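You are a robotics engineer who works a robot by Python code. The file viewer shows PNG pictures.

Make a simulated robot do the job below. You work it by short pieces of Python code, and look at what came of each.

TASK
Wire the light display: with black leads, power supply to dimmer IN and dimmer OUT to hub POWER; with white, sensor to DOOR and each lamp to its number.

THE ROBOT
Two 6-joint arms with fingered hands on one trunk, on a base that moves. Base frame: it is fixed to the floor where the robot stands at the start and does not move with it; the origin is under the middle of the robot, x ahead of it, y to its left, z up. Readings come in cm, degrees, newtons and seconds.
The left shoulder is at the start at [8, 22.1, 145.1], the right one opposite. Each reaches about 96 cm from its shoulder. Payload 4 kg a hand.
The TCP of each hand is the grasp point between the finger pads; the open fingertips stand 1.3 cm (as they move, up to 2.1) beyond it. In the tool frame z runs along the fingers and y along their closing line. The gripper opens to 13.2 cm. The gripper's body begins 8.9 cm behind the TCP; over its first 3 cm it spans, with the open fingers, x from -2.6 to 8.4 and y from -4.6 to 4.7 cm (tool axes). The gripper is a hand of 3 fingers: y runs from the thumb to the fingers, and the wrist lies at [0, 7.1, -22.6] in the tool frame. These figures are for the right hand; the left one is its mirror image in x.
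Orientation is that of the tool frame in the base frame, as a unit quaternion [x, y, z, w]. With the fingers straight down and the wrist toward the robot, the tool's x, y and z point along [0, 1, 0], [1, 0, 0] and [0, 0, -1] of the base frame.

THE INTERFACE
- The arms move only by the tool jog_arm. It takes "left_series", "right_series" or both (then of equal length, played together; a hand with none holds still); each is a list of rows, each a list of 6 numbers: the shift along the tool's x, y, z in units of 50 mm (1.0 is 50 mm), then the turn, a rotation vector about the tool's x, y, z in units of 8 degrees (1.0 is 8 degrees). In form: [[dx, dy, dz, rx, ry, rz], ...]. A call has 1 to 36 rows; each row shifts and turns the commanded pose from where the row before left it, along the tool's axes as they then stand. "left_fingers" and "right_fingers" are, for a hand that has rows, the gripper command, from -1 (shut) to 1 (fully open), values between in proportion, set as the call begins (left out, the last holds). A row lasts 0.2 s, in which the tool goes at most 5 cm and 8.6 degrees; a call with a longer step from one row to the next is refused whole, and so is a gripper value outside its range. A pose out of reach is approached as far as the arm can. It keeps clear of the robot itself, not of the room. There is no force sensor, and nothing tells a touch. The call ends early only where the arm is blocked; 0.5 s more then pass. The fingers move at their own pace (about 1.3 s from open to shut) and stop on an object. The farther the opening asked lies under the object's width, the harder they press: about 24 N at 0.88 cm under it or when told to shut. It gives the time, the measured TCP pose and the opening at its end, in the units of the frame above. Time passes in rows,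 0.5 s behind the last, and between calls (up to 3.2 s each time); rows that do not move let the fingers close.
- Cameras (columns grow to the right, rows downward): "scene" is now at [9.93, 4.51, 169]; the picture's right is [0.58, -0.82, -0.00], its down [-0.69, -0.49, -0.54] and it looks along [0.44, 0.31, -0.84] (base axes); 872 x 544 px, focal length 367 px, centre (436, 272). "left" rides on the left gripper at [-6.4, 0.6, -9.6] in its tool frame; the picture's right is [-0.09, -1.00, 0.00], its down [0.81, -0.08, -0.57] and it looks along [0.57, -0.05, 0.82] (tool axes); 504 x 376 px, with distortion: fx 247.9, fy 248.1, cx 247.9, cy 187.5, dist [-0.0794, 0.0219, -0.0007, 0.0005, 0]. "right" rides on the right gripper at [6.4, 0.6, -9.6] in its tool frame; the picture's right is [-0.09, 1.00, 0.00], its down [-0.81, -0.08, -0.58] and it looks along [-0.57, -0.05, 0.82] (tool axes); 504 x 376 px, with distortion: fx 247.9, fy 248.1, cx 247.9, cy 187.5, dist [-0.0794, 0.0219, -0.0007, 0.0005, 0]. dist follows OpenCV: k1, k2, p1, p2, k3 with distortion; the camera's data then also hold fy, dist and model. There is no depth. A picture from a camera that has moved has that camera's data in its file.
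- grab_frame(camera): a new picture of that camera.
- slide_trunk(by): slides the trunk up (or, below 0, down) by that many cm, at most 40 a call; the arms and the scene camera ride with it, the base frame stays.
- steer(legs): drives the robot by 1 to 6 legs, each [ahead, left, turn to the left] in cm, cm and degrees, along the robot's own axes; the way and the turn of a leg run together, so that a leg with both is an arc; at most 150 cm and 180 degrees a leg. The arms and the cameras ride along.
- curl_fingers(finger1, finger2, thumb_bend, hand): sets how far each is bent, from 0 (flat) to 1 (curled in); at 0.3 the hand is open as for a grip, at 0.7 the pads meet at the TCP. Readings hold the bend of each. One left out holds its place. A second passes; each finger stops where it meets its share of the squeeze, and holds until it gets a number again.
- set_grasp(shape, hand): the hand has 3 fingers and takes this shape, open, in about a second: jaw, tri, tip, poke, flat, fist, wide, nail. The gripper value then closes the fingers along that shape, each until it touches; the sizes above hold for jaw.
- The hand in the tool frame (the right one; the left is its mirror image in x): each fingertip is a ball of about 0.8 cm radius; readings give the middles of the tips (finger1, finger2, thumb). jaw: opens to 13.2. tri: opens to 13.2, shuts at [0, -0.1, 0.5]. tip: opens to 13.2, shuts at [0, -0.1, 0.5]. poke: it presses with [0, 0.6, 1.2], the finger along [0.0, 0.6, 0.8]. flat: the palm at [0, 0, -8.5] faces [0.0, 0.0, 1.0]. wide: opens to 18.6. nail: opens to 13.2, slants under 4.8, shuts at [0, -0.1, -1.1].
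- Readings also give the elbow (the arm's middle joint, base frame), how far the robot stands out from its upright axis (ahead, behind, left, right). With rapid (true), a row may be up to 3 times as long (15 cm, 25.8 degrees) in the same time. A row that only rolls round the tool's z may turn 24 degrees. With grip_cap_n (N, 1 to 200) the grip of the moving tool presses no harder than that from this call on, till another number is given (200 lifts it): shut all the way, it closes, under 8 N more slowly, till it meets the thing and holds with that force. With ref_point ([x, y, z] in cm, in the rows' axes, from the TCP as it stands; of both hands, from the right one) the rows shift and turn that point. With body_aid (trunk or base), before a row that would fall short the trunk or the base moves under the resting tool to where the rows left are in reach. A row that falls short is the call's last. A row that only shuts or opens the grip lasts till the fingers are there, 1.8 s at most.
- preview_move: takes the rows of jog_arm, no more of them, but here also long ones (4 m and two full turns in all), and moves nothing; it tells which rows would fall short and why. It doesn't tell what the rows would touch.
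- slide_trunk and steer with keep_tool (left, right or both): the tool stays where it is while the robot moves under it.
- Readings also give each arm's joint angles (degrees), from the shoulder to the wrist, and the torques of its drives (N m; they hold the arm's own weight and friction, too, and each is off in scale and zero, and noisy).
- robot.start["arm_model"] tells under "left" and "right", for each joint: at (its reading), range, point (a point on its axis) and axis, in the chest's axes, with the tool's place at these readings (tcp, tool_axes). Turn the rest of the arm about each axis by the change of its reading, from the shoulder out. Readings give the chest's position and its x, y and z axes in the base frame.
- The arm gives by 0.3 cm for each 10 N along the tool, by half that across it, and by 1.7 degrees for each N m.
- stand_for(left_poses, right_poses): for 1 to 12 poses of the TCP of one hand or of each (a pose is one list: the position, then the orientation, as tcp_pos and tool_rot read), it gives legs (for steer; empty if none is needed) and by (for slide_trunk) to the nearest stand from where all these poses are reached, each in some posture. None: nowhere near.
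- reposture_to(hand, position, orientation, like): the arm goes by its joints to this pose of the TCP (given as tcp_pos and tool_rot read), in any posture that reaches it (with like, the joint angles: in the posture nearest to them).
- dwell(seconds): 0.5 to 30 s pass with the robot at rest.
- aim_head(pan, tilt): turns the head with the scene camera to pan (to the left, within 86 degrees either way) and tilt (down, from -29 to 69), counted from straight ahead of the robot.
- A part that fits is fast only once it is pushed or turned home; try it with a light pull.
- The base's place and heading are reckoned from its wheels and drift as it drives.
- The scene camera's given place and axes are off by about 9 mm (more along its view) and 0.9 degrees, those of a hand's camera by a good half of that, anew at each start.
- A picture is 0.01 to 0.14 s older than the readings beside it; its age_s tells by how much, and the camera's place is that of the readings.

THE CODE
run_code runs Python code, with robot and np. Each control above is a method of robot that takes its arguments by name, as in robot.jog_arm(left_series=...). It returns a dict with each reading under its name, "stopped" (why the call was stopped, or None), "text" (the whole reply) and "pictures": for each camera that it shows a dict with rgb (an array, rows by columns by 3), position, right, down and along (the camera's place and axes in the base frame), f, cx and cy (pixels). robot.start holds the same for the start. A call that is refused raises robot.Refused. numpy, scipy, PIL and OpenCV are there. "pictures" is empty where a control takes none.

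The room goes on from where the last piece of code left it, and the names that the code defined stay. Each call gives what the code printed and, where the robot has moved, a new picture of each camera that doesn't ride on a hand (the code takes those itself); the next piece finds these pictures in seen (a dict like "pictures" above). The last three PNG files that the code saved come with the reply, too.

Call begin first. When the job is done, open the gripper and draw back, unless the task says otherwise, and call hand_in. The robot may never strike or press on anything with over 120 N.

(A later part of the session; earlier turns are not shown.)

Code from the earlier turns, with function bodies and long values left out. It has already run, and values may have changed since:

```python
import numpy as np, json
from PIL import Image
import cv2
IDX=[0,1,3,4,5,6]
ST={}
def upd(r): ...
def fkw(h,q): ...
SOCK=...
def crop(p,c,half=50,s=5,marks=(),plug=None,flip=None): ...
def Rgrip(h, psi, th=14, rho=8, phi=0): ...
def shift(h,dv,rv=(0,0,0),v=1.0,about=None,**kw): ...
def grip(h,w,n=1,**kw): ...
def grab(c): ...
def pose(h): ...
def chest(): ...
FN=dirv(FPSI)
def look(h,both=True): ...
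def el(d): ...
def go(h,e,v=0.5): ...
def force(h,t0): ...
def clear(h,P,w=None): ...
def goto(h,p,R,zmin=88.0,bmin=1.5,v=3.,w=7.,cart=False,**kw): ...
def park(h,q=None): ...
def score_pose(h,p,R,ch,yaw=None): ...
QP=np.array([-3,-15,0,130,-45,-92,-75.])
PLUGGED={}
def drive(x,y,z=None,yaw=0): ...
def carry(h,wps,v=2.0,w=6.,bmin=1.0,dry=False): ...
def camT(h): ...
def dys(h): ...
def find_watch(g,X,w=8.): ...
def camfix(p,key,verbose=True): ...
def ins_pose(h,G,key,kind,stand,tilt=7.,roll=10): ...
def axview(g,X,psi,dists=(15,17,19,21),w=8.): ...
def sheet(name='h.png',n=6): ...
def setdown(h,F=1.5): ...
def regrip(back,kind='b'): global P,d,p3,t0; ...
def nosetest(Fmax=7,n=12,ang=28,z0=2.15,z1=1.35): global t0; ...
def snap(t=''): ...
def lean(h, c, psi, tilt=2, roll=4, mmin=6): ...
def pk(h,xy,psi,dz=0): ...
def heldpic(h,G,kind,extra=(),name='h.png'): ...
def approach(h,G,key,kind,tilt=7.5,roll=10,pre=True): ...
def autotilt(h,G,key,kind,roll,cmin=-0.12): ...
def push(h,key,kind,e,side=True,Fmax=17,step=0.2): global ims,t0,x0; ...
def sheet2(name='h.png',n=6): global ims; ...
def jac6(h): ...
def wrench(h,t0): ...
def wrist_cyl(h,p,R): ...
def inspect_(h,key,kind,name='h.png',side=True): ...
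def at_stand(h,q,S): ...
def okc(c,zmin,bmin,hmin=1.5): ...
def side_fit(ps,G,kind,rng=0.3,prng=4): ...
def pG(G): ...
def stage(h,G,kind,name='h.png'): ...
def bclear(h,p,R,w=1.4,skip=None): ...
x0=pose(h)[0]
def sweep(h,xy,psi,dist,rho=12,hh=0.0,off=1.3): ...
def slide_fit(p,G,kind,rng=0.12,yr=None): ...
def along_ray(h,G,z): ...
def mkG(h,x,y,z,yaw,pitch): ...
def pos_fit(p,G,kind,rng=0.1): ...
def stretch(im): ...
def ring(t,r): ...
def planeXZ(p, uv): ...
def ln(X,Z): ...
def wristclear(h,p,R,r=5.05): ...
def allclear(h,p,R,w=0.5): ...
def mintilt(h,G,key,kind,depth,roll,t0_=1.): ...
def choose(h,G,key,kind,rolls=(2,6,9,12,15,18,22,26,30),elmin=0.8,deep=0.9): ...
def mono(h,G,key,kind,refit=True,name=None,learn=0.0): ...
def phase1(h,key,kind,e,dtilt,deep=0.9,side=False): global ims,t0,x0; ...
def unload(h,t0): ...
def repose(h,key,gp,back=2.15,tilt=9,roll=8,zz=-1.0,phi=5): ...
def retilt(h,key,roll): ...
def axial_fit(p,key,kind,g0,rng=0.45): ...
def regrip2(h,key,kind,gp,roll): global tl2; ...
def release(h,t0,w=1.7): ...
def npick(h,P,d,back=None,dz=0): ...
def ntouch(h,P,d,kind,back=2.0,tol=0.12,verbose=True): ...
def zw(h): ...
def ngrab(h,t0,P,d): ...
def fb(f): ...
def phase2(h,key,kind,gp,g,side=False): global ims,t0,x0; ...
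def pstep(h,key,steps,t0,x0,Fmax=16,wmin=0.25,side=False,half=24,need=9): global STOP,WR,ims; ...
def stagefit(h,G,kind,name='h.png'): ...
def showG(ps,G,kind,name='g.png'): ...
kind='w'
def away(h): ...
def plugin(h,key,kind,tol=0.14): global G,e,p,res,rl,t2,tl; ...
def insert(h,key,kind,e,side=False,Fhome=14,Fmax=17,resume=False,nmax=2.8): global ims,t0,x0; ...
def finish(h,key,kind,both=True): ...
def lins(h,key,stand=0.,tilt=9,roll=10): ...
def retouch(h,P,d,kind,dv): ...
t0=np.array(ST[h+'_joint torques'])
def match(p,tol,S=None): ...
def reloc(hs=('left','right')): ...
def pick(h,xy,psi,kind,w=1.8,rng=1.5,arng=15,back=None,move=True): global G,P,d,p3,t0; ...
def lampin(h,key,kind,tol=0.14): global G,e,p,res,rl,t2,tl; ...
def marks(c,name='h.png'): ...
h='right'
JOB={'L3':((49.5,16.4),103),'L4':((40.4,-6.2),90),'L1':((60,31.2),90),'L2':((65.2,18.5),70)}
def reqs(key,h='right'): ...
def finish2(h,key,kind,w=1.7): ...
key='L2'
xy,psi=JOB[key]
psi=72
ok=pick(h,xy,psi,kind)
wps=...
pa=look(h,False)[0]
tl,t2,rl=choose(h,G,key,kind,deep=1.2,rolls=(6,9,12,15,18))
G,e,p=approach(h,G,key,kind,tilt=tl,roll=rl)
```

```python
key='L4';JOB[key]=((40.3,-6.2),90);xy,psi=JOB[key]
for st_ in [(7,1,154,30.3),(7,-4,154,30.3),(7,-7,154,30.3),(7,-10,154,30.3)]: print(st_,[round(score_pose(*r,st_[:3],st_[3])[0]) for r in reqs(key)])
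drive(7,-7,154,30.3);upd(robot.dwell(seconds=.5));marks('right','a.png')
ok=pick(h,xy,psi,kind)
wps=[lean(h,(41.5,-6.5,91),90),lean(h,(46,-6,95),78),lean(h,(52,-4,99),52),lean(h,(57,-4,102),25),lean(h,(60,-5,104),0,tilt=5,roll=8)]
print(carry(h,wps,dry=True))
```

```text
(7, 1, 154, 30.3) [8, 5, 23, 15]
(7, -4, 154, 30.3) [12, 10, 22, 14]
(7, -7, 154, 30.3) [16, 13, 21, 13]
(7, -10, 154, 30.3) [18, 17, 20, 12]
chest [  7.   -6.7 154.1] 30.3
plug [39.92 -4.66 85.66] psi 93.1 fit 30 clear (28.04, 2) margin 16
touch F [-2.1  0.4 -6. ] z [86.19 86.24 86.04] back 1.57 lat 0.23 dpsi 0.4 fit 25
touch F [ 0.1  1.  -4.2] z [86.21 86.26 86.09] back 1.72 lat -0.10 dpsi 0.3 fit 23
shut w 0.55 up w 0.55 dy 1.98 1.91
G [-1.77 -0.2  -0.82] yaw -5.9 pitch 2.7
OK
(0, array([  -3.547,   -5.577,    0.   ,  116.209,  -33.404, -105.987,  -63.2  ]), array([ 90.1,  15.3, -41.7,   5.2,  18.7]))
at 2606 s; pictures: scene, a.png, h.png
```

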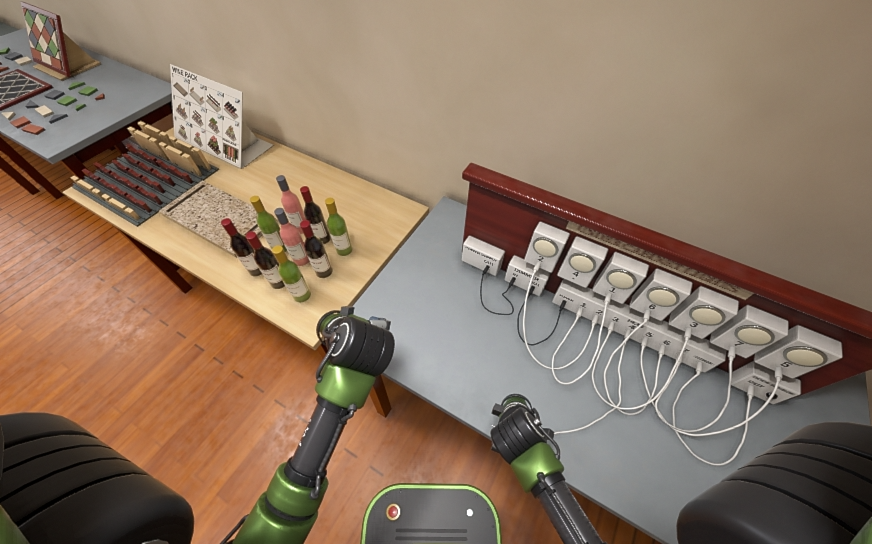

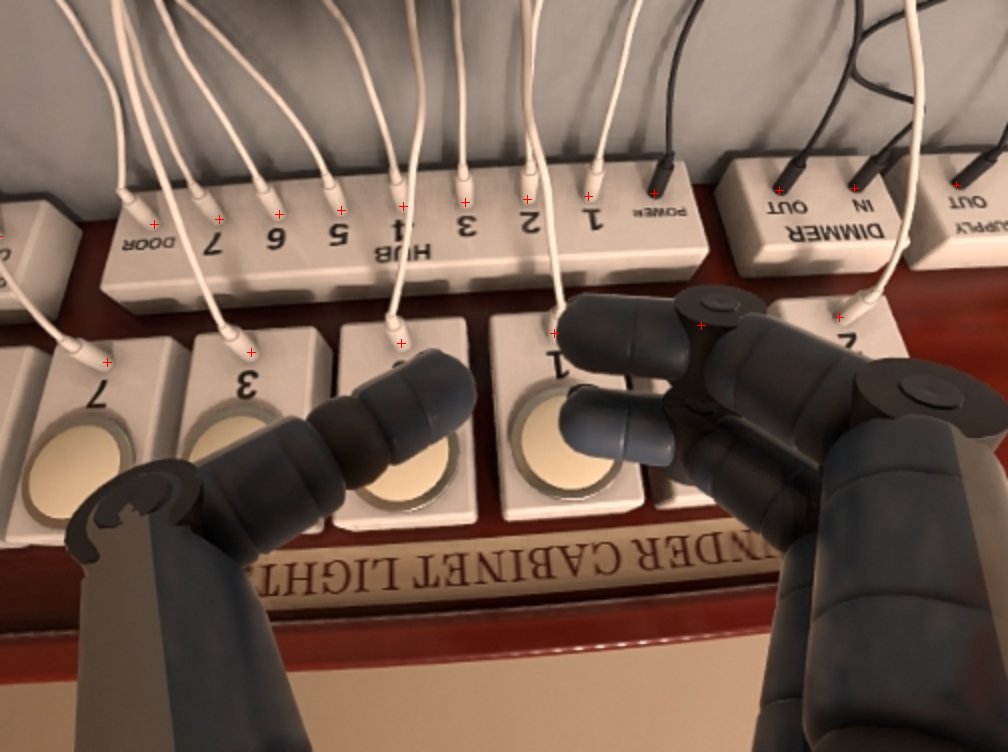

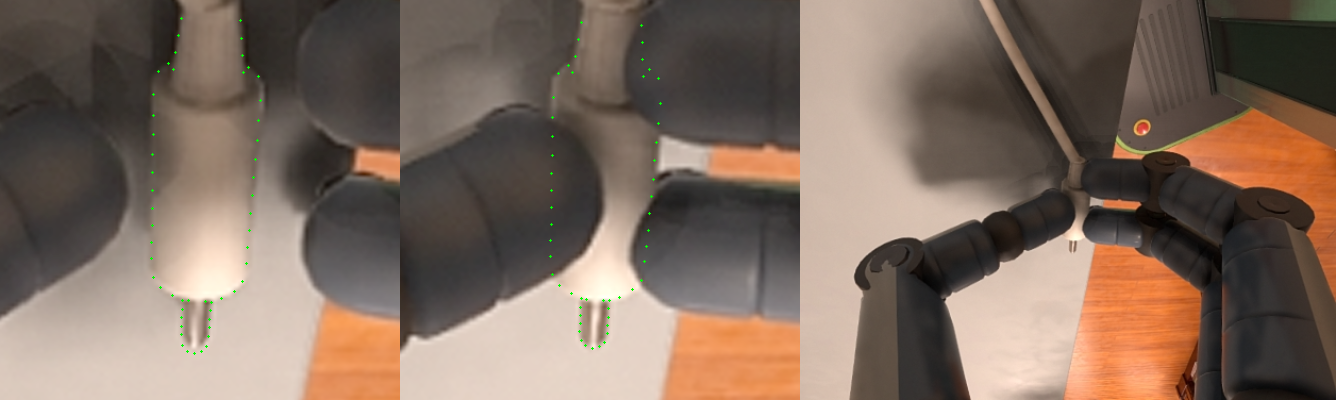

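```python
carry(h,wps);print(ST[h+'_width']);G=stage(h,G,kind,'s.png')
```

```text
0.54
watch (21, 65, -0.8, -5, 56) m 15 [101.   10.6   2.   25.7   2.8]
prior G [-1.93 -0.19 -0.68] yaw -5.9 pitch 2.7 | side G [-1.79 -0.19 -0.82] yaw -6.1 pitch 0.6 [-0.2  -2.12  0.02] fit 19 w 0.54
at 2616 s; pictures: scene, s.png
```

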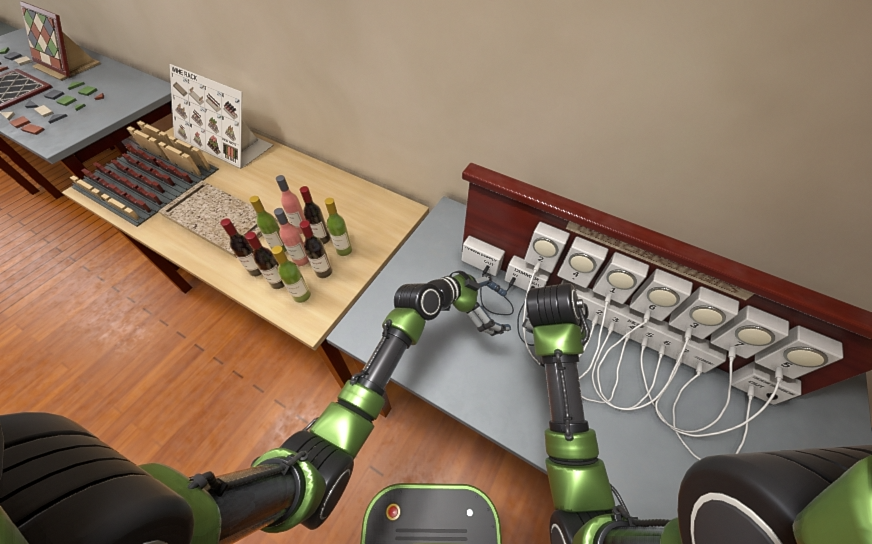

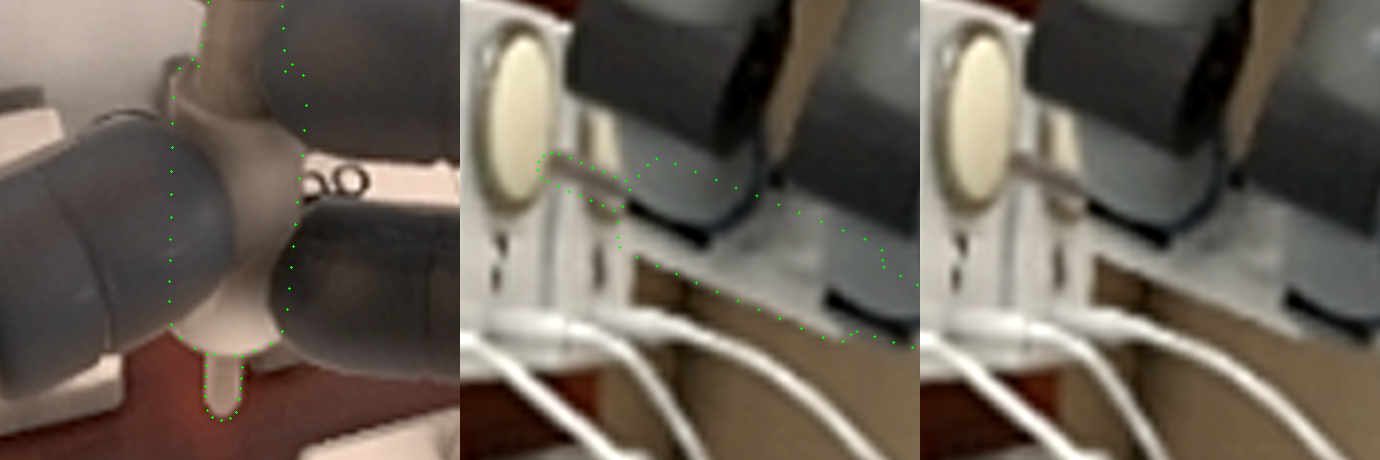

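```python
G=mkG(h,1.80,-0.19,-0.81,-6.1,1.0);pa=look(h,False)[0];G,x=pos_fit(pa,G,kind,0.05);print(pG(G))
shift('left',(-1,6,3),v=3)
carry(h,[lean(h,(67,-6,102.5),0,tilt=5,roll=10)])
tl,t2,rl=choose(h,G,key,kind,deep=1.2,rolls=(6,9,12,15,18));w0=ST[h+'_width']
G,e,p=approach(h,G,key,kind,tilt=tl,roll=rl)
if abs(e[1])<0.14 and abs(e[2])<0.14:
    res=insert(h,key,kind,e,nmax=5);print(res,'el %.1f'%el(pose(h)[1]@G[1]),allclear(h,*pose(h)));sheet2()
```

```text
G [-1.8  -0.19 -0.81] yaw -6.1 pitch 1.0
tilt in, deep, roll (3.5, 8.75, 15, 'el 0.8 -> 5.9 margin 13')
seated clearance (-1.11, 17) open (-1.11, 17) margin 17 el 0.8
L4 gap,left,up [2.9  0.05 0.1 ] psi -0.1 el 1.0 dt [0.02 0.08 0.06] 1 slide 0
L4 gap,left,up [ 1.3  -0.09 -0.01] psi 0.0 el 0.9 dt [ 0.02 -0.07 -0.  ] 1 slide [ 0.02 -0.01]
L4 gap,left,up [ 0.68 -0.03 -0.  ] psi -0.0 el 0.8 dt [-0.   -0.07 -0.03] 1 slide 0
L4 gap,left,up [ 0.28 -0.03  0.06] psi -0.0 el 0.8 dt [ 0.02 -0.    0.03] 1 slide 0
w 0.54
0.17 0.06|0.25 -0.01|F 0.5 0.2 -0.7 M0.5 w0.54
0.15 0.00|0.30 0.07|F -0.2 0.3 -0.1 M0.5 w0.54
0.15 0.00|0.26 0.18|F 2.7 0.3 -1.6 M0.5 w0.53
0.15 0.10|0.51 0.20|F 1.5 0.2 0.3 M0.7 w0.55
0.15 0.00|0.58 0.19|F 3.0 0.4 -0.7 M0.7 w0.55
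0.15 0.07|0.96 0.23|F 3.0 0.3 1.3 M-0.3 w0.54
0.20 -0.03|0.91 0.25|F 4.6 0.7 0.1 M-0.7 w0.50
0.20 0.03|1.17 0.12|F 6.8 0.9 0.5 M0.5 w0.50
0.20 0.01|1.30 0.09|F 8.6 0.2 1.0 M-0.8 w0.50
0.20 -0.01|1.50 0.27|F 8.7 -0.4 0.3 M-0.9 w0.48
0.20 0.02|1.54 0.26|F 9.5 0.5 0.0 M0.0 w0.48
0.20 0.03|1.68 0.20|F 11.4 0.4 0.7 M0.1 w0.48
0.20 0.00|1.69 0.20|F 14.1 -0.4 -0.2 M0.4 w0.48
('home', np.float64(1.4161460254899847)) el 6.1 (0.03, 17)
at 2636 s; pictures: scene, a.png, h.png
```

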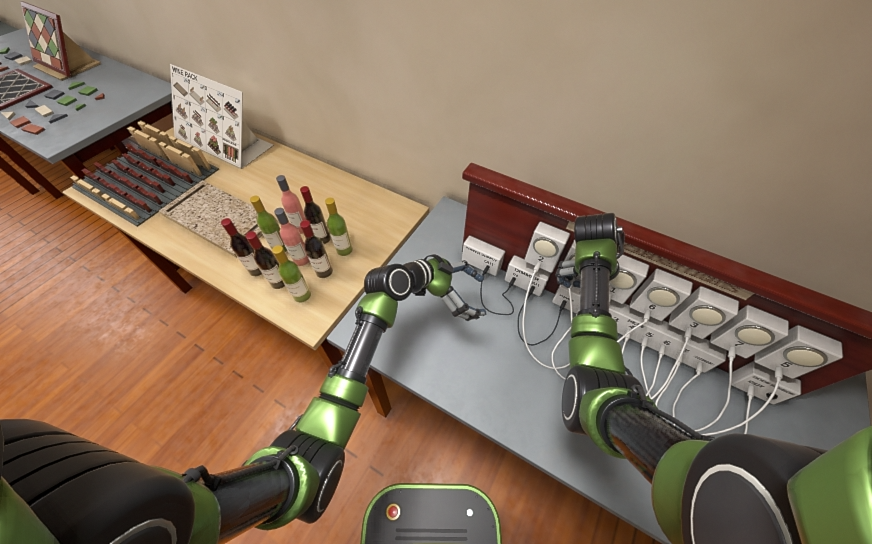

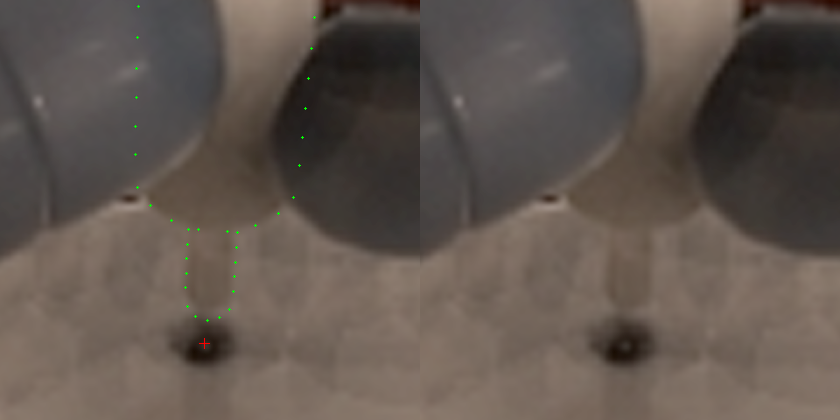

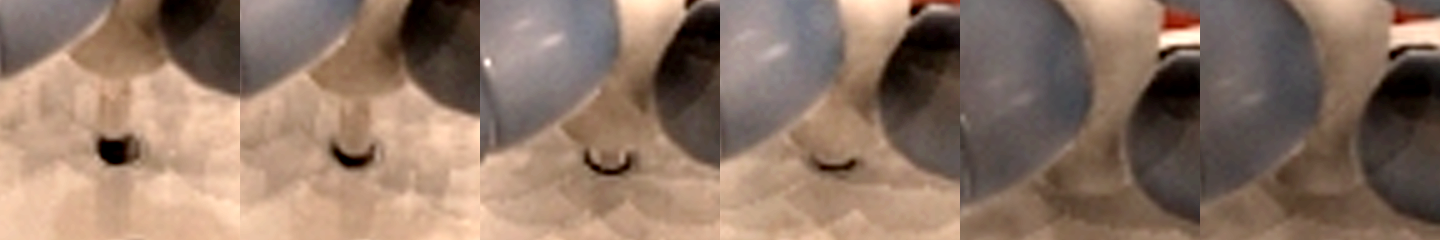

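```python
ims=[];f=pstep(h,key,[(0.15,0,0.04),(0.15,0,0.04)],t0,x0,Fmax=19);sheet2()
```

```text
0.15 0.04|1.71 0.21|F 17.8 0.7 -0.1 M0.3 w0.48
0.15 0.04|1.73 0.21|F 20.4 0.8 0.9 M0.4 w0.48
force
at 2637 s; pictures: scene, h.png
```

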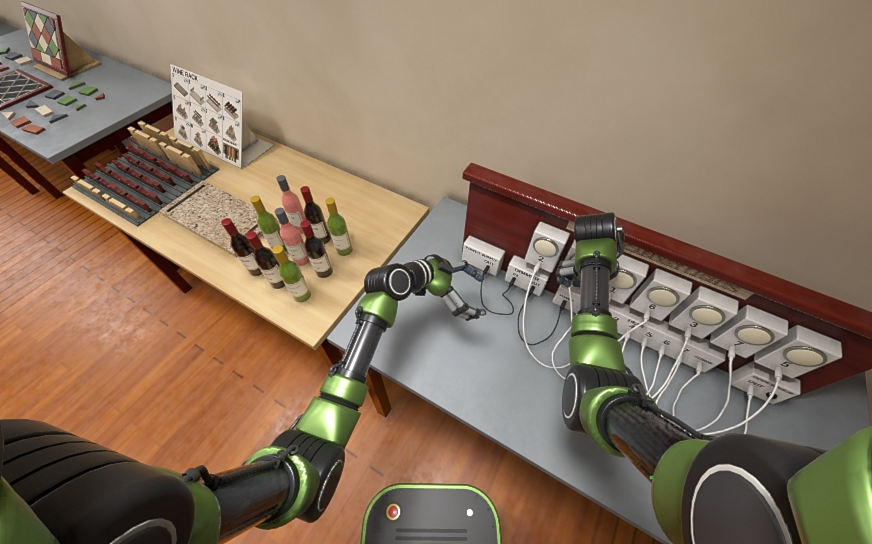

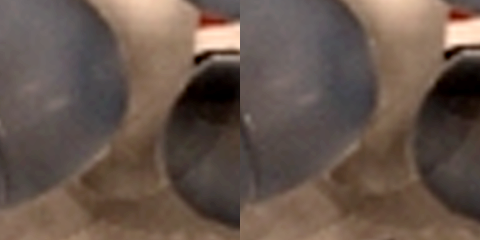

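```python
unload(h,t0);xa=pose(h)[0];ims=[]
for k in range(6):
    go(h,(-0.1,0,-0.02),v=0.2);f=force(h,t0);print('%.2f'%((pose(h)[0]-x0)@FN),f.round(1),ST[h+'_width'])
    if f[0]<-4: break
pa=grab(h);Image.fromarray(stretch(crop(pa,SOCK[key]-0.5*FN,24,8))).save('h.png')
```

```text
unloaded [ 0.6 -1.4  2. ]
1.63 [-0.7 -1.2  0.8] 0.43
1.82 [-2.7 -0.8 -0.1] 0.43
1.79 [-5.7 -0.9  0. ] 0.43
at 2640 s; pictures: scene, h.png
```

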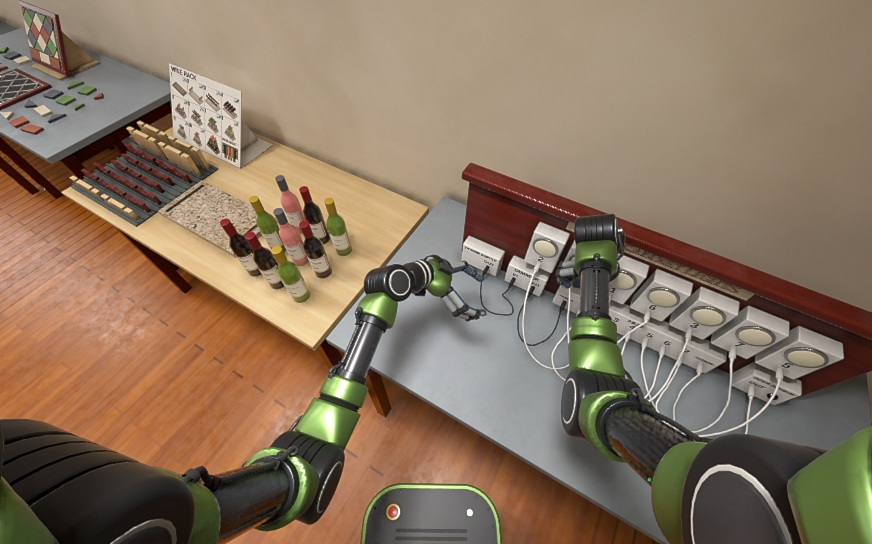

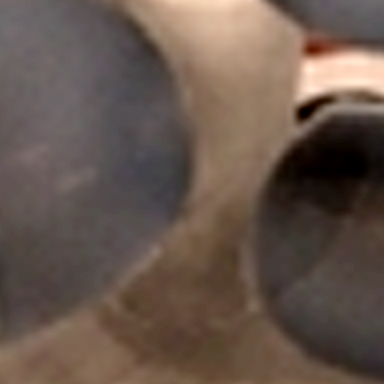

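```python
ims=[]
for k in range(7):
    f=pstep(h,key,[(0.2,0,0.03)],t0,x0,Fmax=12)
    if STOP: break
p=finish2(h,key,kind);print(sorted(PLUGGED),len(PLUGGED))
```

```text
0.20 0.03|1.79 0.35|F -2.1 -0.6 -0.8 M0.0 w0.43
0.20 0.03|1.80 0.34|F 2.6 -0.5 -0.5 M-0.4 w0.43
0.20 0.03|1.80 0.33|F 6.5 -0.8 -1.3 M0.2 w0.43
0.20 0.03|1.82 0.34|F 10.9 -0.4 0.1 M0.2 w0.43
0.20 0.03|1.84 0.34|F 14.9 -0.1 -0.6 M0.6 w0.43
force
unloaded [-0.3 -0.5  1.2]
['DIN', 'DOOR', 'DOUT', 'H1', 'H2', 'H3', 'H4', 'H5', 'H6', 'H7', 'L1', 'L2', 'L3', 'L4', 'L5', 'L6', 'L7', 'POW', 'PS', 'SEN'] 20
at 2659 s; pictures: scene, h.png, top.png
```

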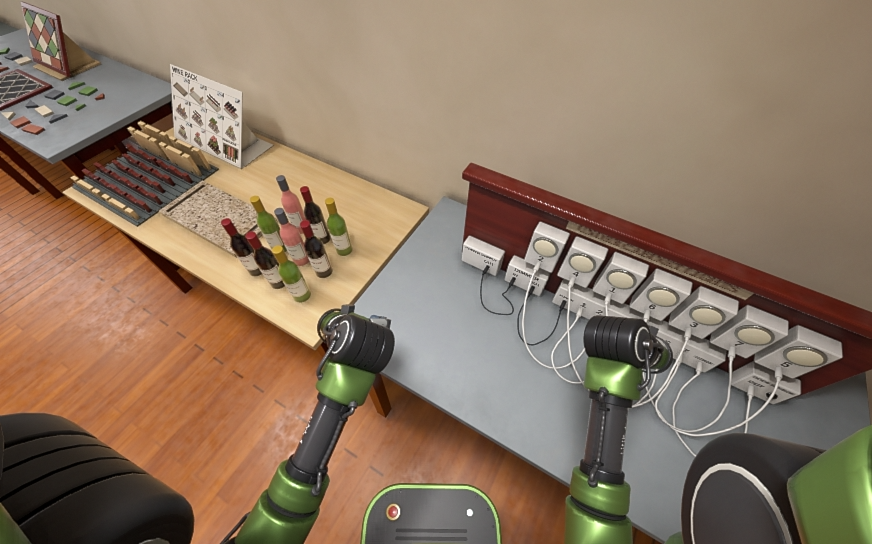

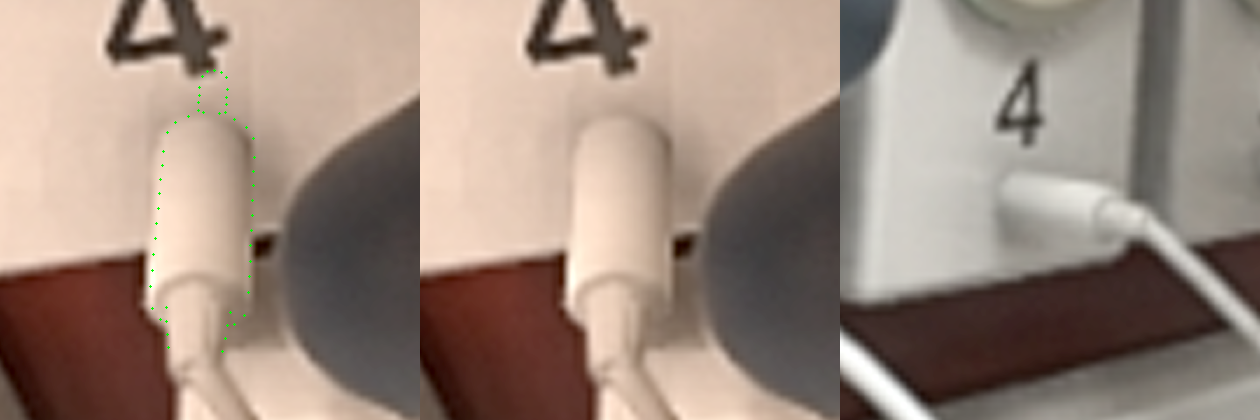

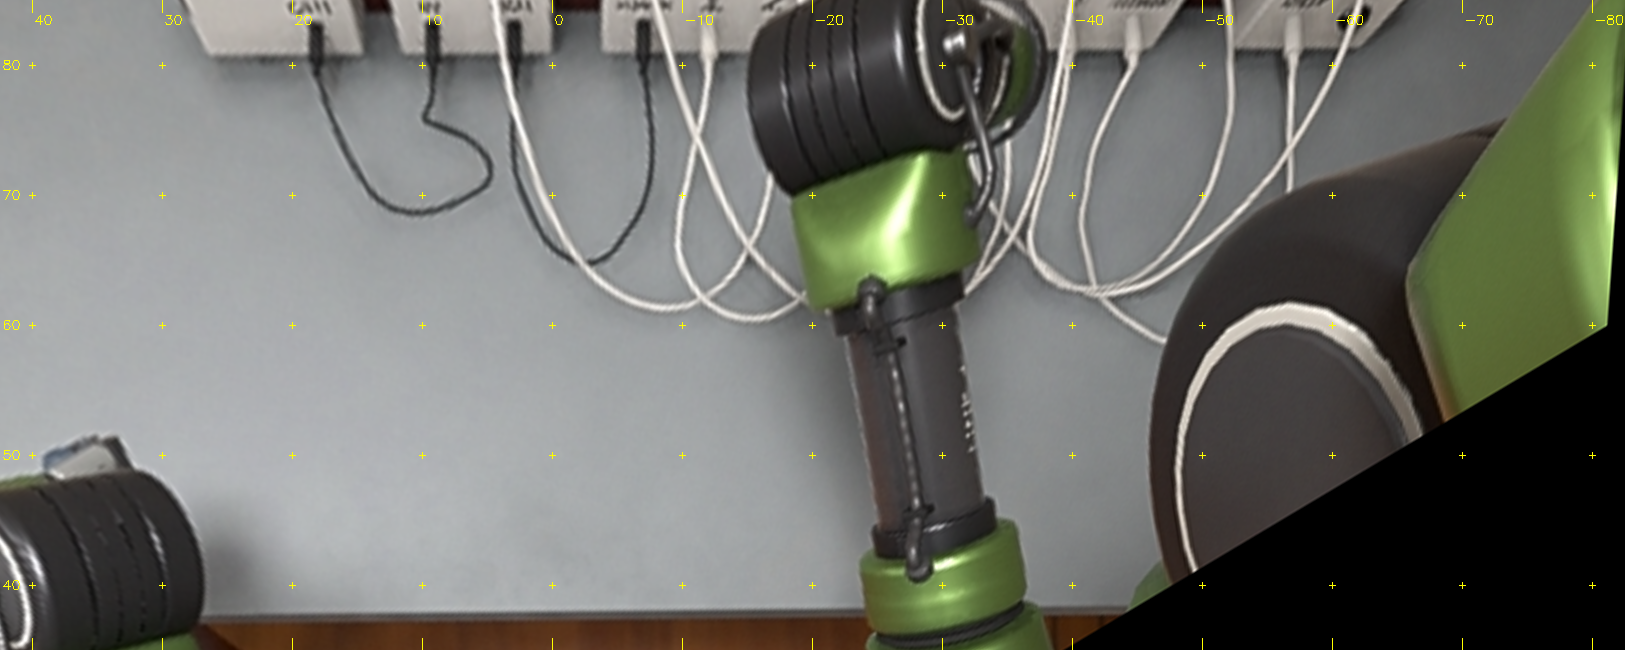

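```python
drive(12,-18,157,0);upd(robot.dwell(seconds=.5))
def graze(h,Y,X=75.8,z=117,th=-18):
    R=Rgrip(h,180,th,0,0);c=np.array([X-0.011*(Y+25),Y,z]);return c-R@camT(h)[0],R
for h,Ys in (('left',(12,-1,-11,-20)),('right',(-20,-30,-39,-49))):
    for Y in Ys:
        pp,R=graze(h,Y);s_=score_pose(h,pp,R,chest()[0]);print(h,Y,pp.round(1),round(s_[0]),None if s_[1] is None else np.round(s_[1][IDX]),clear(h,[(pp,R)]))
marks('right')
```

```text
chest [ 11.7 -18.  156.8] -0.2
left 12 [ 72.7  11.1 105.6] 17 [ 17.  17.  88.  44. -98.  75.] [105.5   3.7   0.5  22.8  36.3]
left -1 [ 72.8  -1.9 105.6] 26 [  2.  14.  92.  41. -89.  87.] [105.5   3.7  -9.1  11.6  32.2]
left -11 [ 73.  -11.9 105.6] 34 [-10.  15.  90.  37. -81.  96.] [105.5   3.7 -19.1   8.8  29.9]
left -20 [ 73.1 -20.9 105.6] 28 [-20.  19.  85.  33. -74. 103.] [105.5   3.7 -28.1   5.7  27.8]
right -20 [ 72.8 -19.9 105.9] 32 [-16.  17.  88.  35. -78. 100.] [105.8   4.  -43.9 -12.8  12.6]
right -30 [ 72.9 -29.9 105.9] 29 [ -4.  14.  92.  39. -86.  92.] [105.8   4.  -47.  -22.8  19.7]
right -39 [ 73.  -38.9 105.9] 22 [  6.  15.  91.  42. -93.  84.] [105.8   4.  -50.6 -31.8  25.3]
right -49 [ 73.1 -48.9 105.9] 16 [ 18.  18.  86.  44. -99.  74.] [105.8   4.  -60.6 -37.7  27.8]
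at 2664 s; pictures: scene, h.png
```

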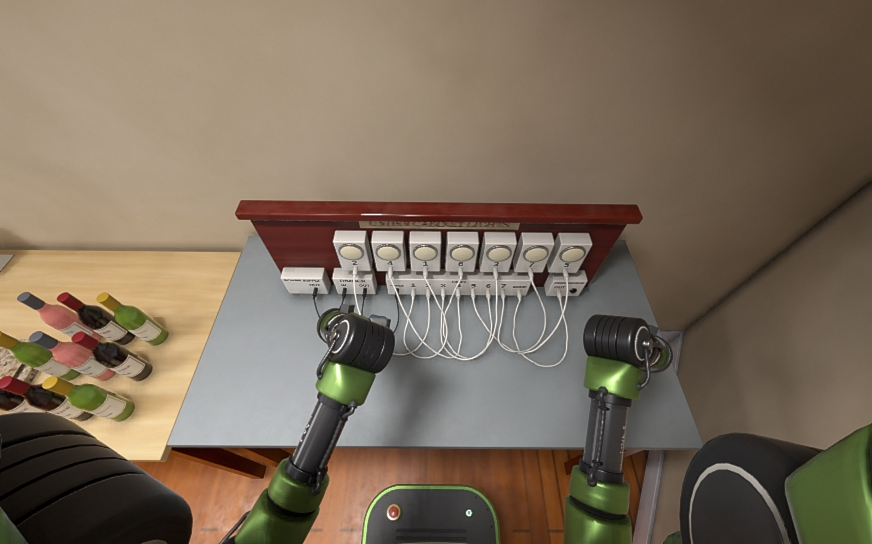

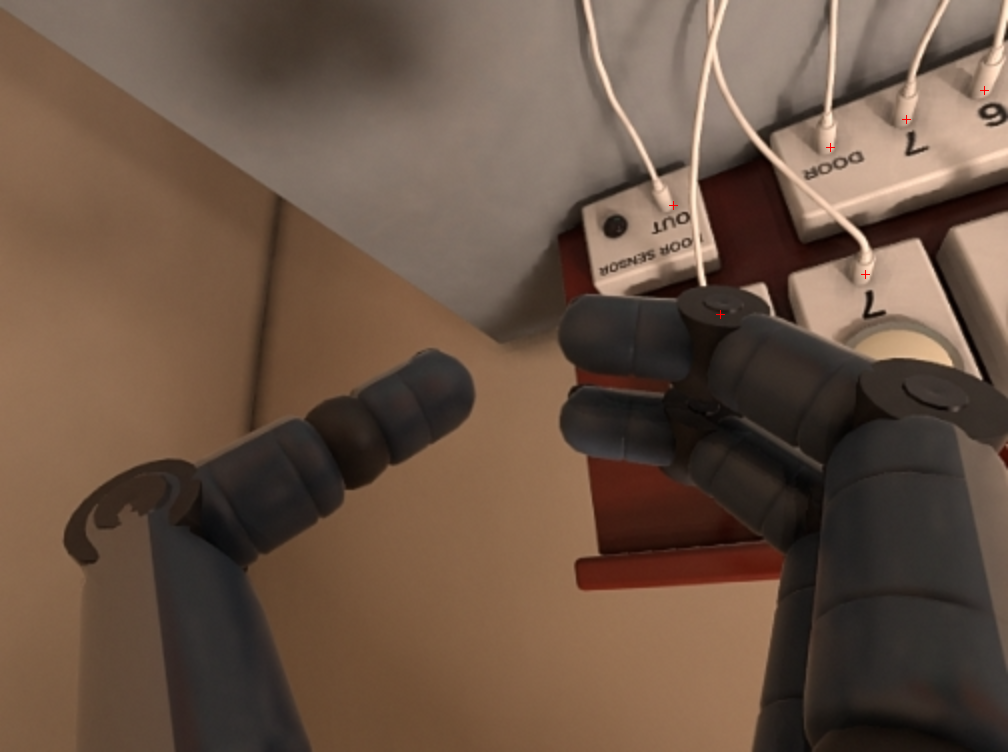

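```python
park('left');SV={}
def survey(h,Ys):
    pp,R=graze(h,Ys[0],X=64,z=120);goto(h,pp,R,zmin=103,bmin=5)
    for Y in Ys:
        carry(h,[graze(h,Y,X=76.3,z=116)],bmin=2.5);upd(robot.dwell(seconds=.5));SV[(h,Y)]=grab(h)
    carry(h,[graze(h,Ys[-1],X=64,z=120)],bmin=2.5)
survey('right',(-20,-30,-39,-49))
Image.fromarray(np.vstack([cv2.resize(SV[('right',Y)]['rgb'][:170],None,fx=3,fy=3,interpolation=cv2.INTER_CUBIC) for Y in (-20,-30)])).save('a.png')
Image.fromarray(np.vstack([cv2.resize(SV[('right',Y)]['rgb'][:170],None,fx=3,fy=3,interpolation=cv2.INTER_CUBIC) for Y in (-39,-49)])).save('h.png')
```

```text
at 2685 s; pictures: scene, a.png, h.png
```

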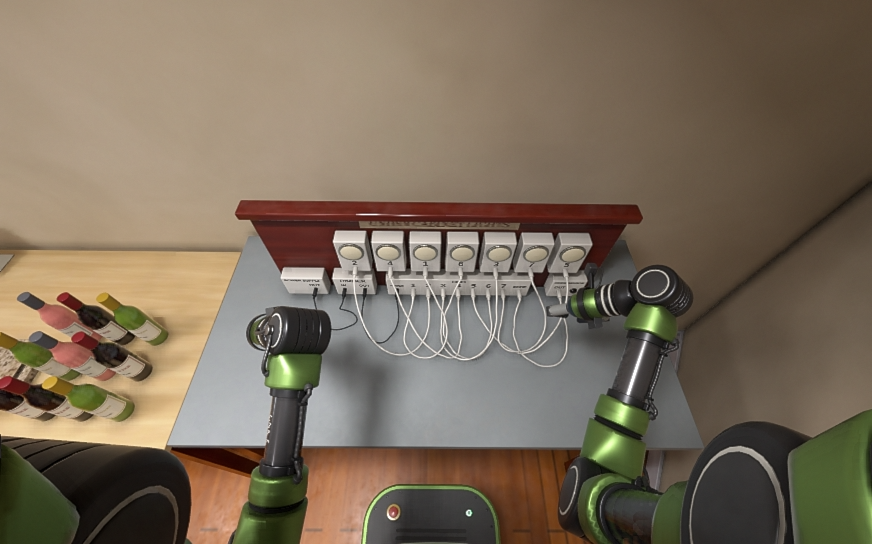

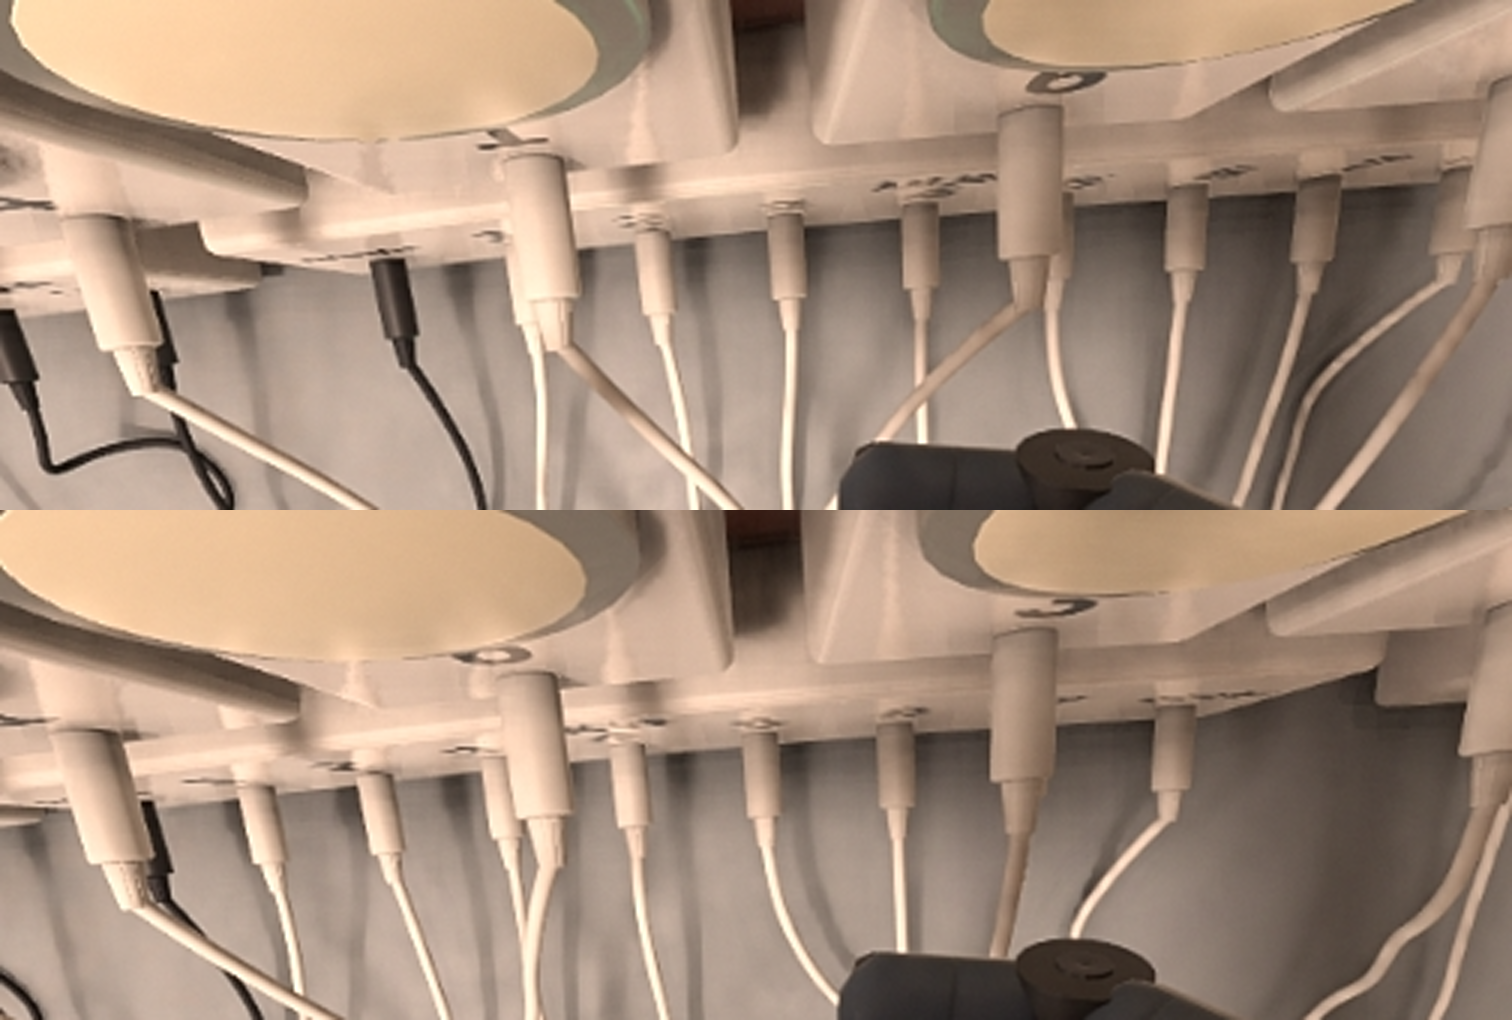

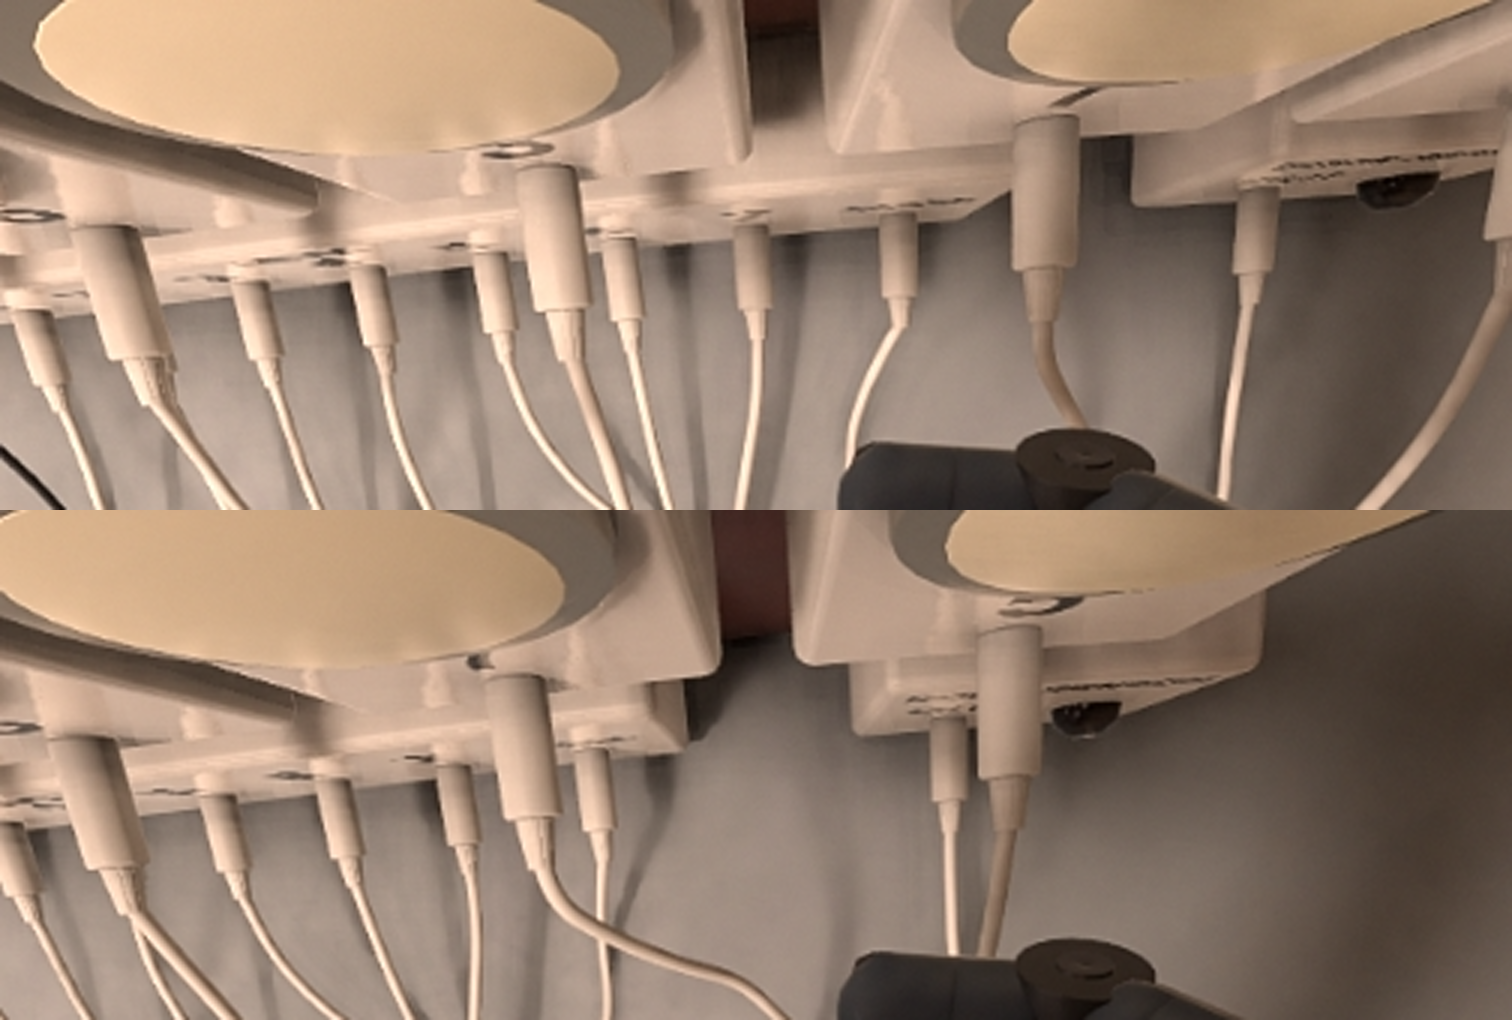

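```python
goto('right',*fkw('right',QP)[:2],zmin=103,bmin=5)
survey('left',(-11,-1,12))
Image.fromarray(np.vstack([cv2.resize(SV[('left',Y)]['rgb'][:150],None,fx=3,fy=3,interpolation=cv2.INTER_CUBIC) for Y in (-11,-1,12)])).save('h.png')
```

```text
at 2708 s; pictures: scene, h.png
```

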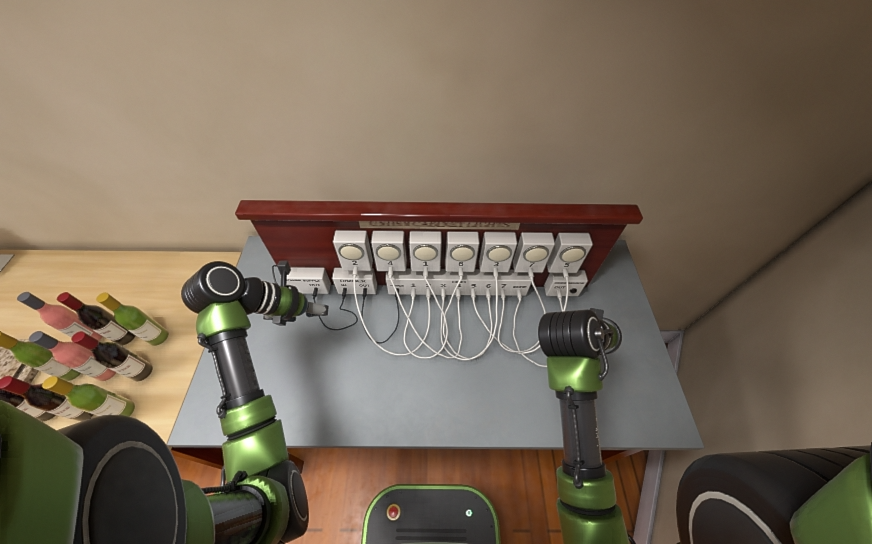

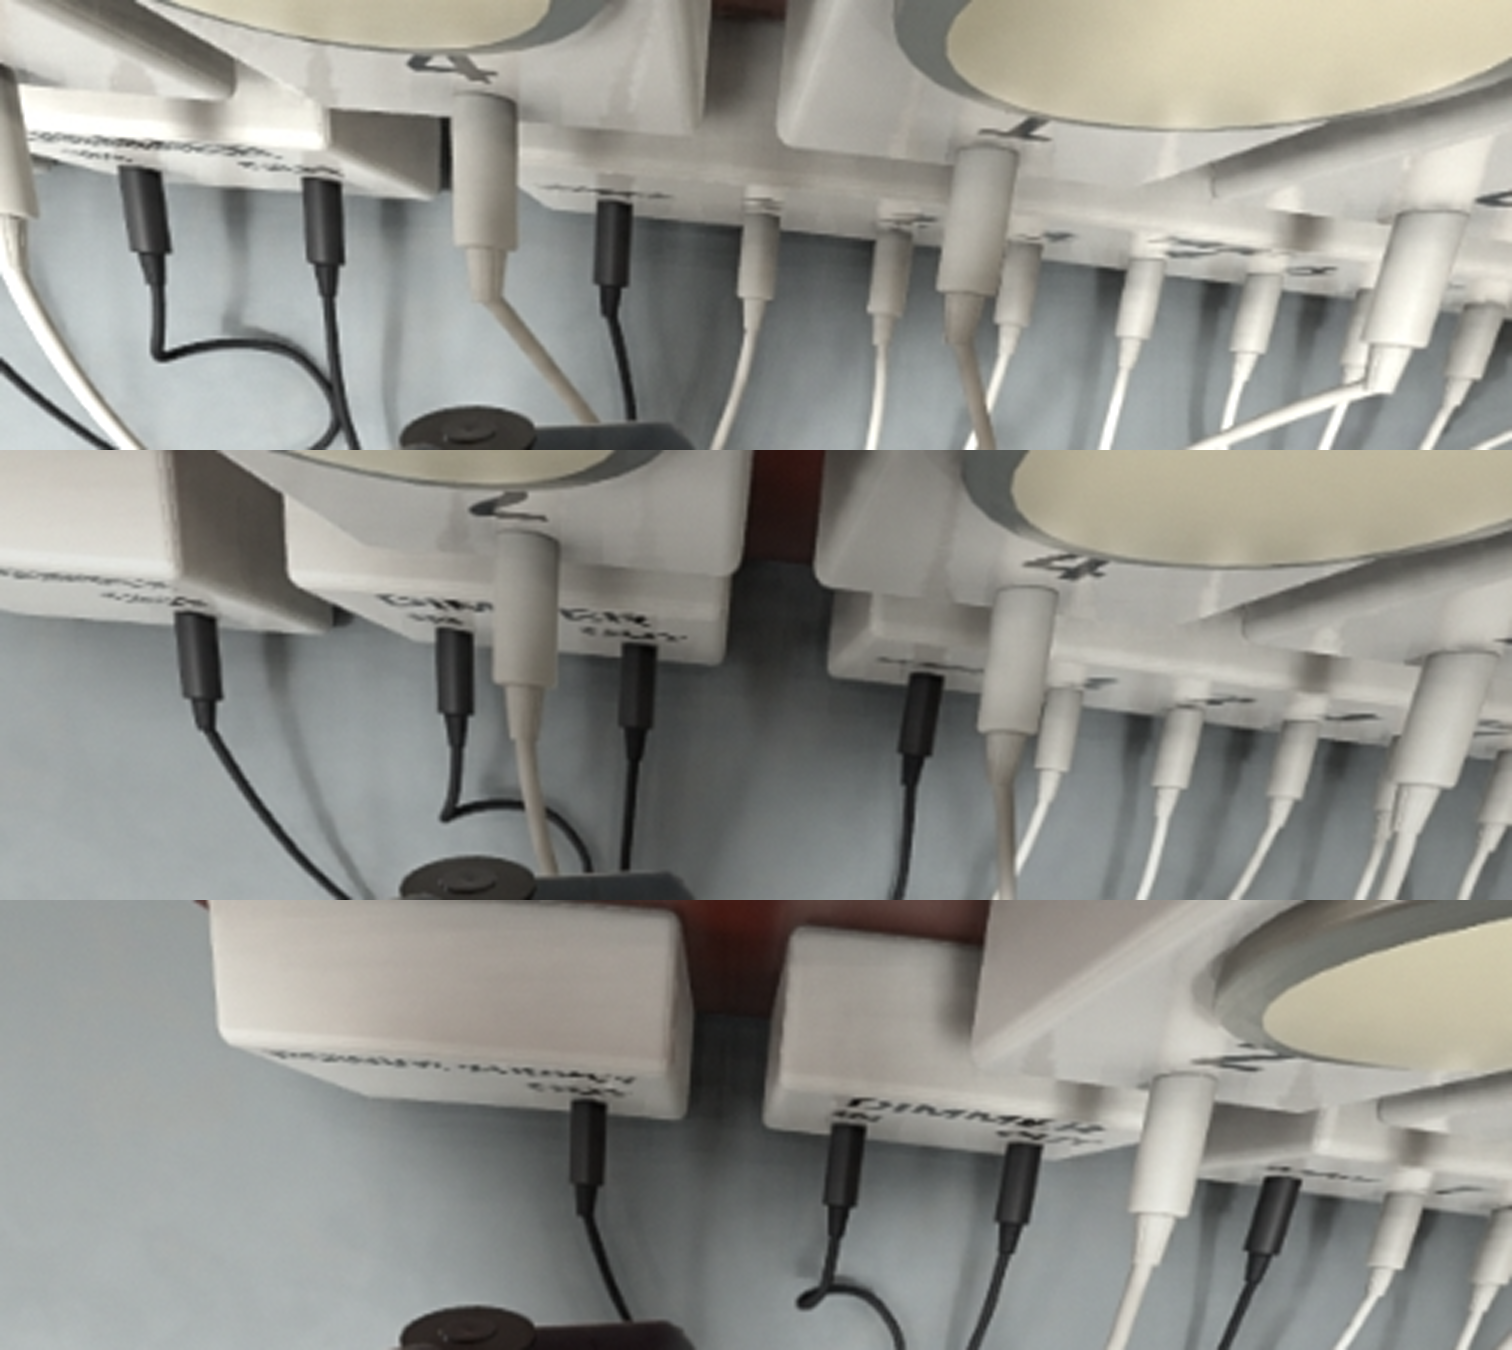

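```python
goto('left',*fkw('left',QP)[:2],zmin=103,bmin=5)
h='right';R=Rgrip(h,0,12,0,0)
for cz,cx in ((122,52),):
    c=np.array([cx,-24,cz]);pp=c-R@camT(h)[0];print(score_pose(h,pp,R,chest()[0]),clear(h,[(pp,R)]))
R=Rgrip(h,180,-25,0,0);c=np.array([66,-24,122.]);pp=c-R@camT(h)[0];print(score_pose(h,pp,R,chest()[0]),clear(h,[(pp,R)]))
grip(h,11.0);goto(h,pp,R,zmin=103,bmin=4);upd(robot.dwell(seconds=.5));pa=grab(h)
Image.fromarray(cv2.resize(pa['rgb'][:290],None,fx=3,fy=3,interpolation=cv2.INTER_CUBIC)).save('h.png')
```

```text
(-10.030028033437006, array([ -32.885,   12.697,    0.   ,  108.986,  -50.2  , -125.03 ,  -81.86 ])) [113.6  18.6 -41.3 -12.4  12.8]
(32.01335338952589, array([-14.832,   0.993,   0.   , 114.987,  33.261, -82.873, 101.099])) [110.3  14.  -46.7 -16.8  21.3]
at 2726 s; pictures: scene, h.png
```

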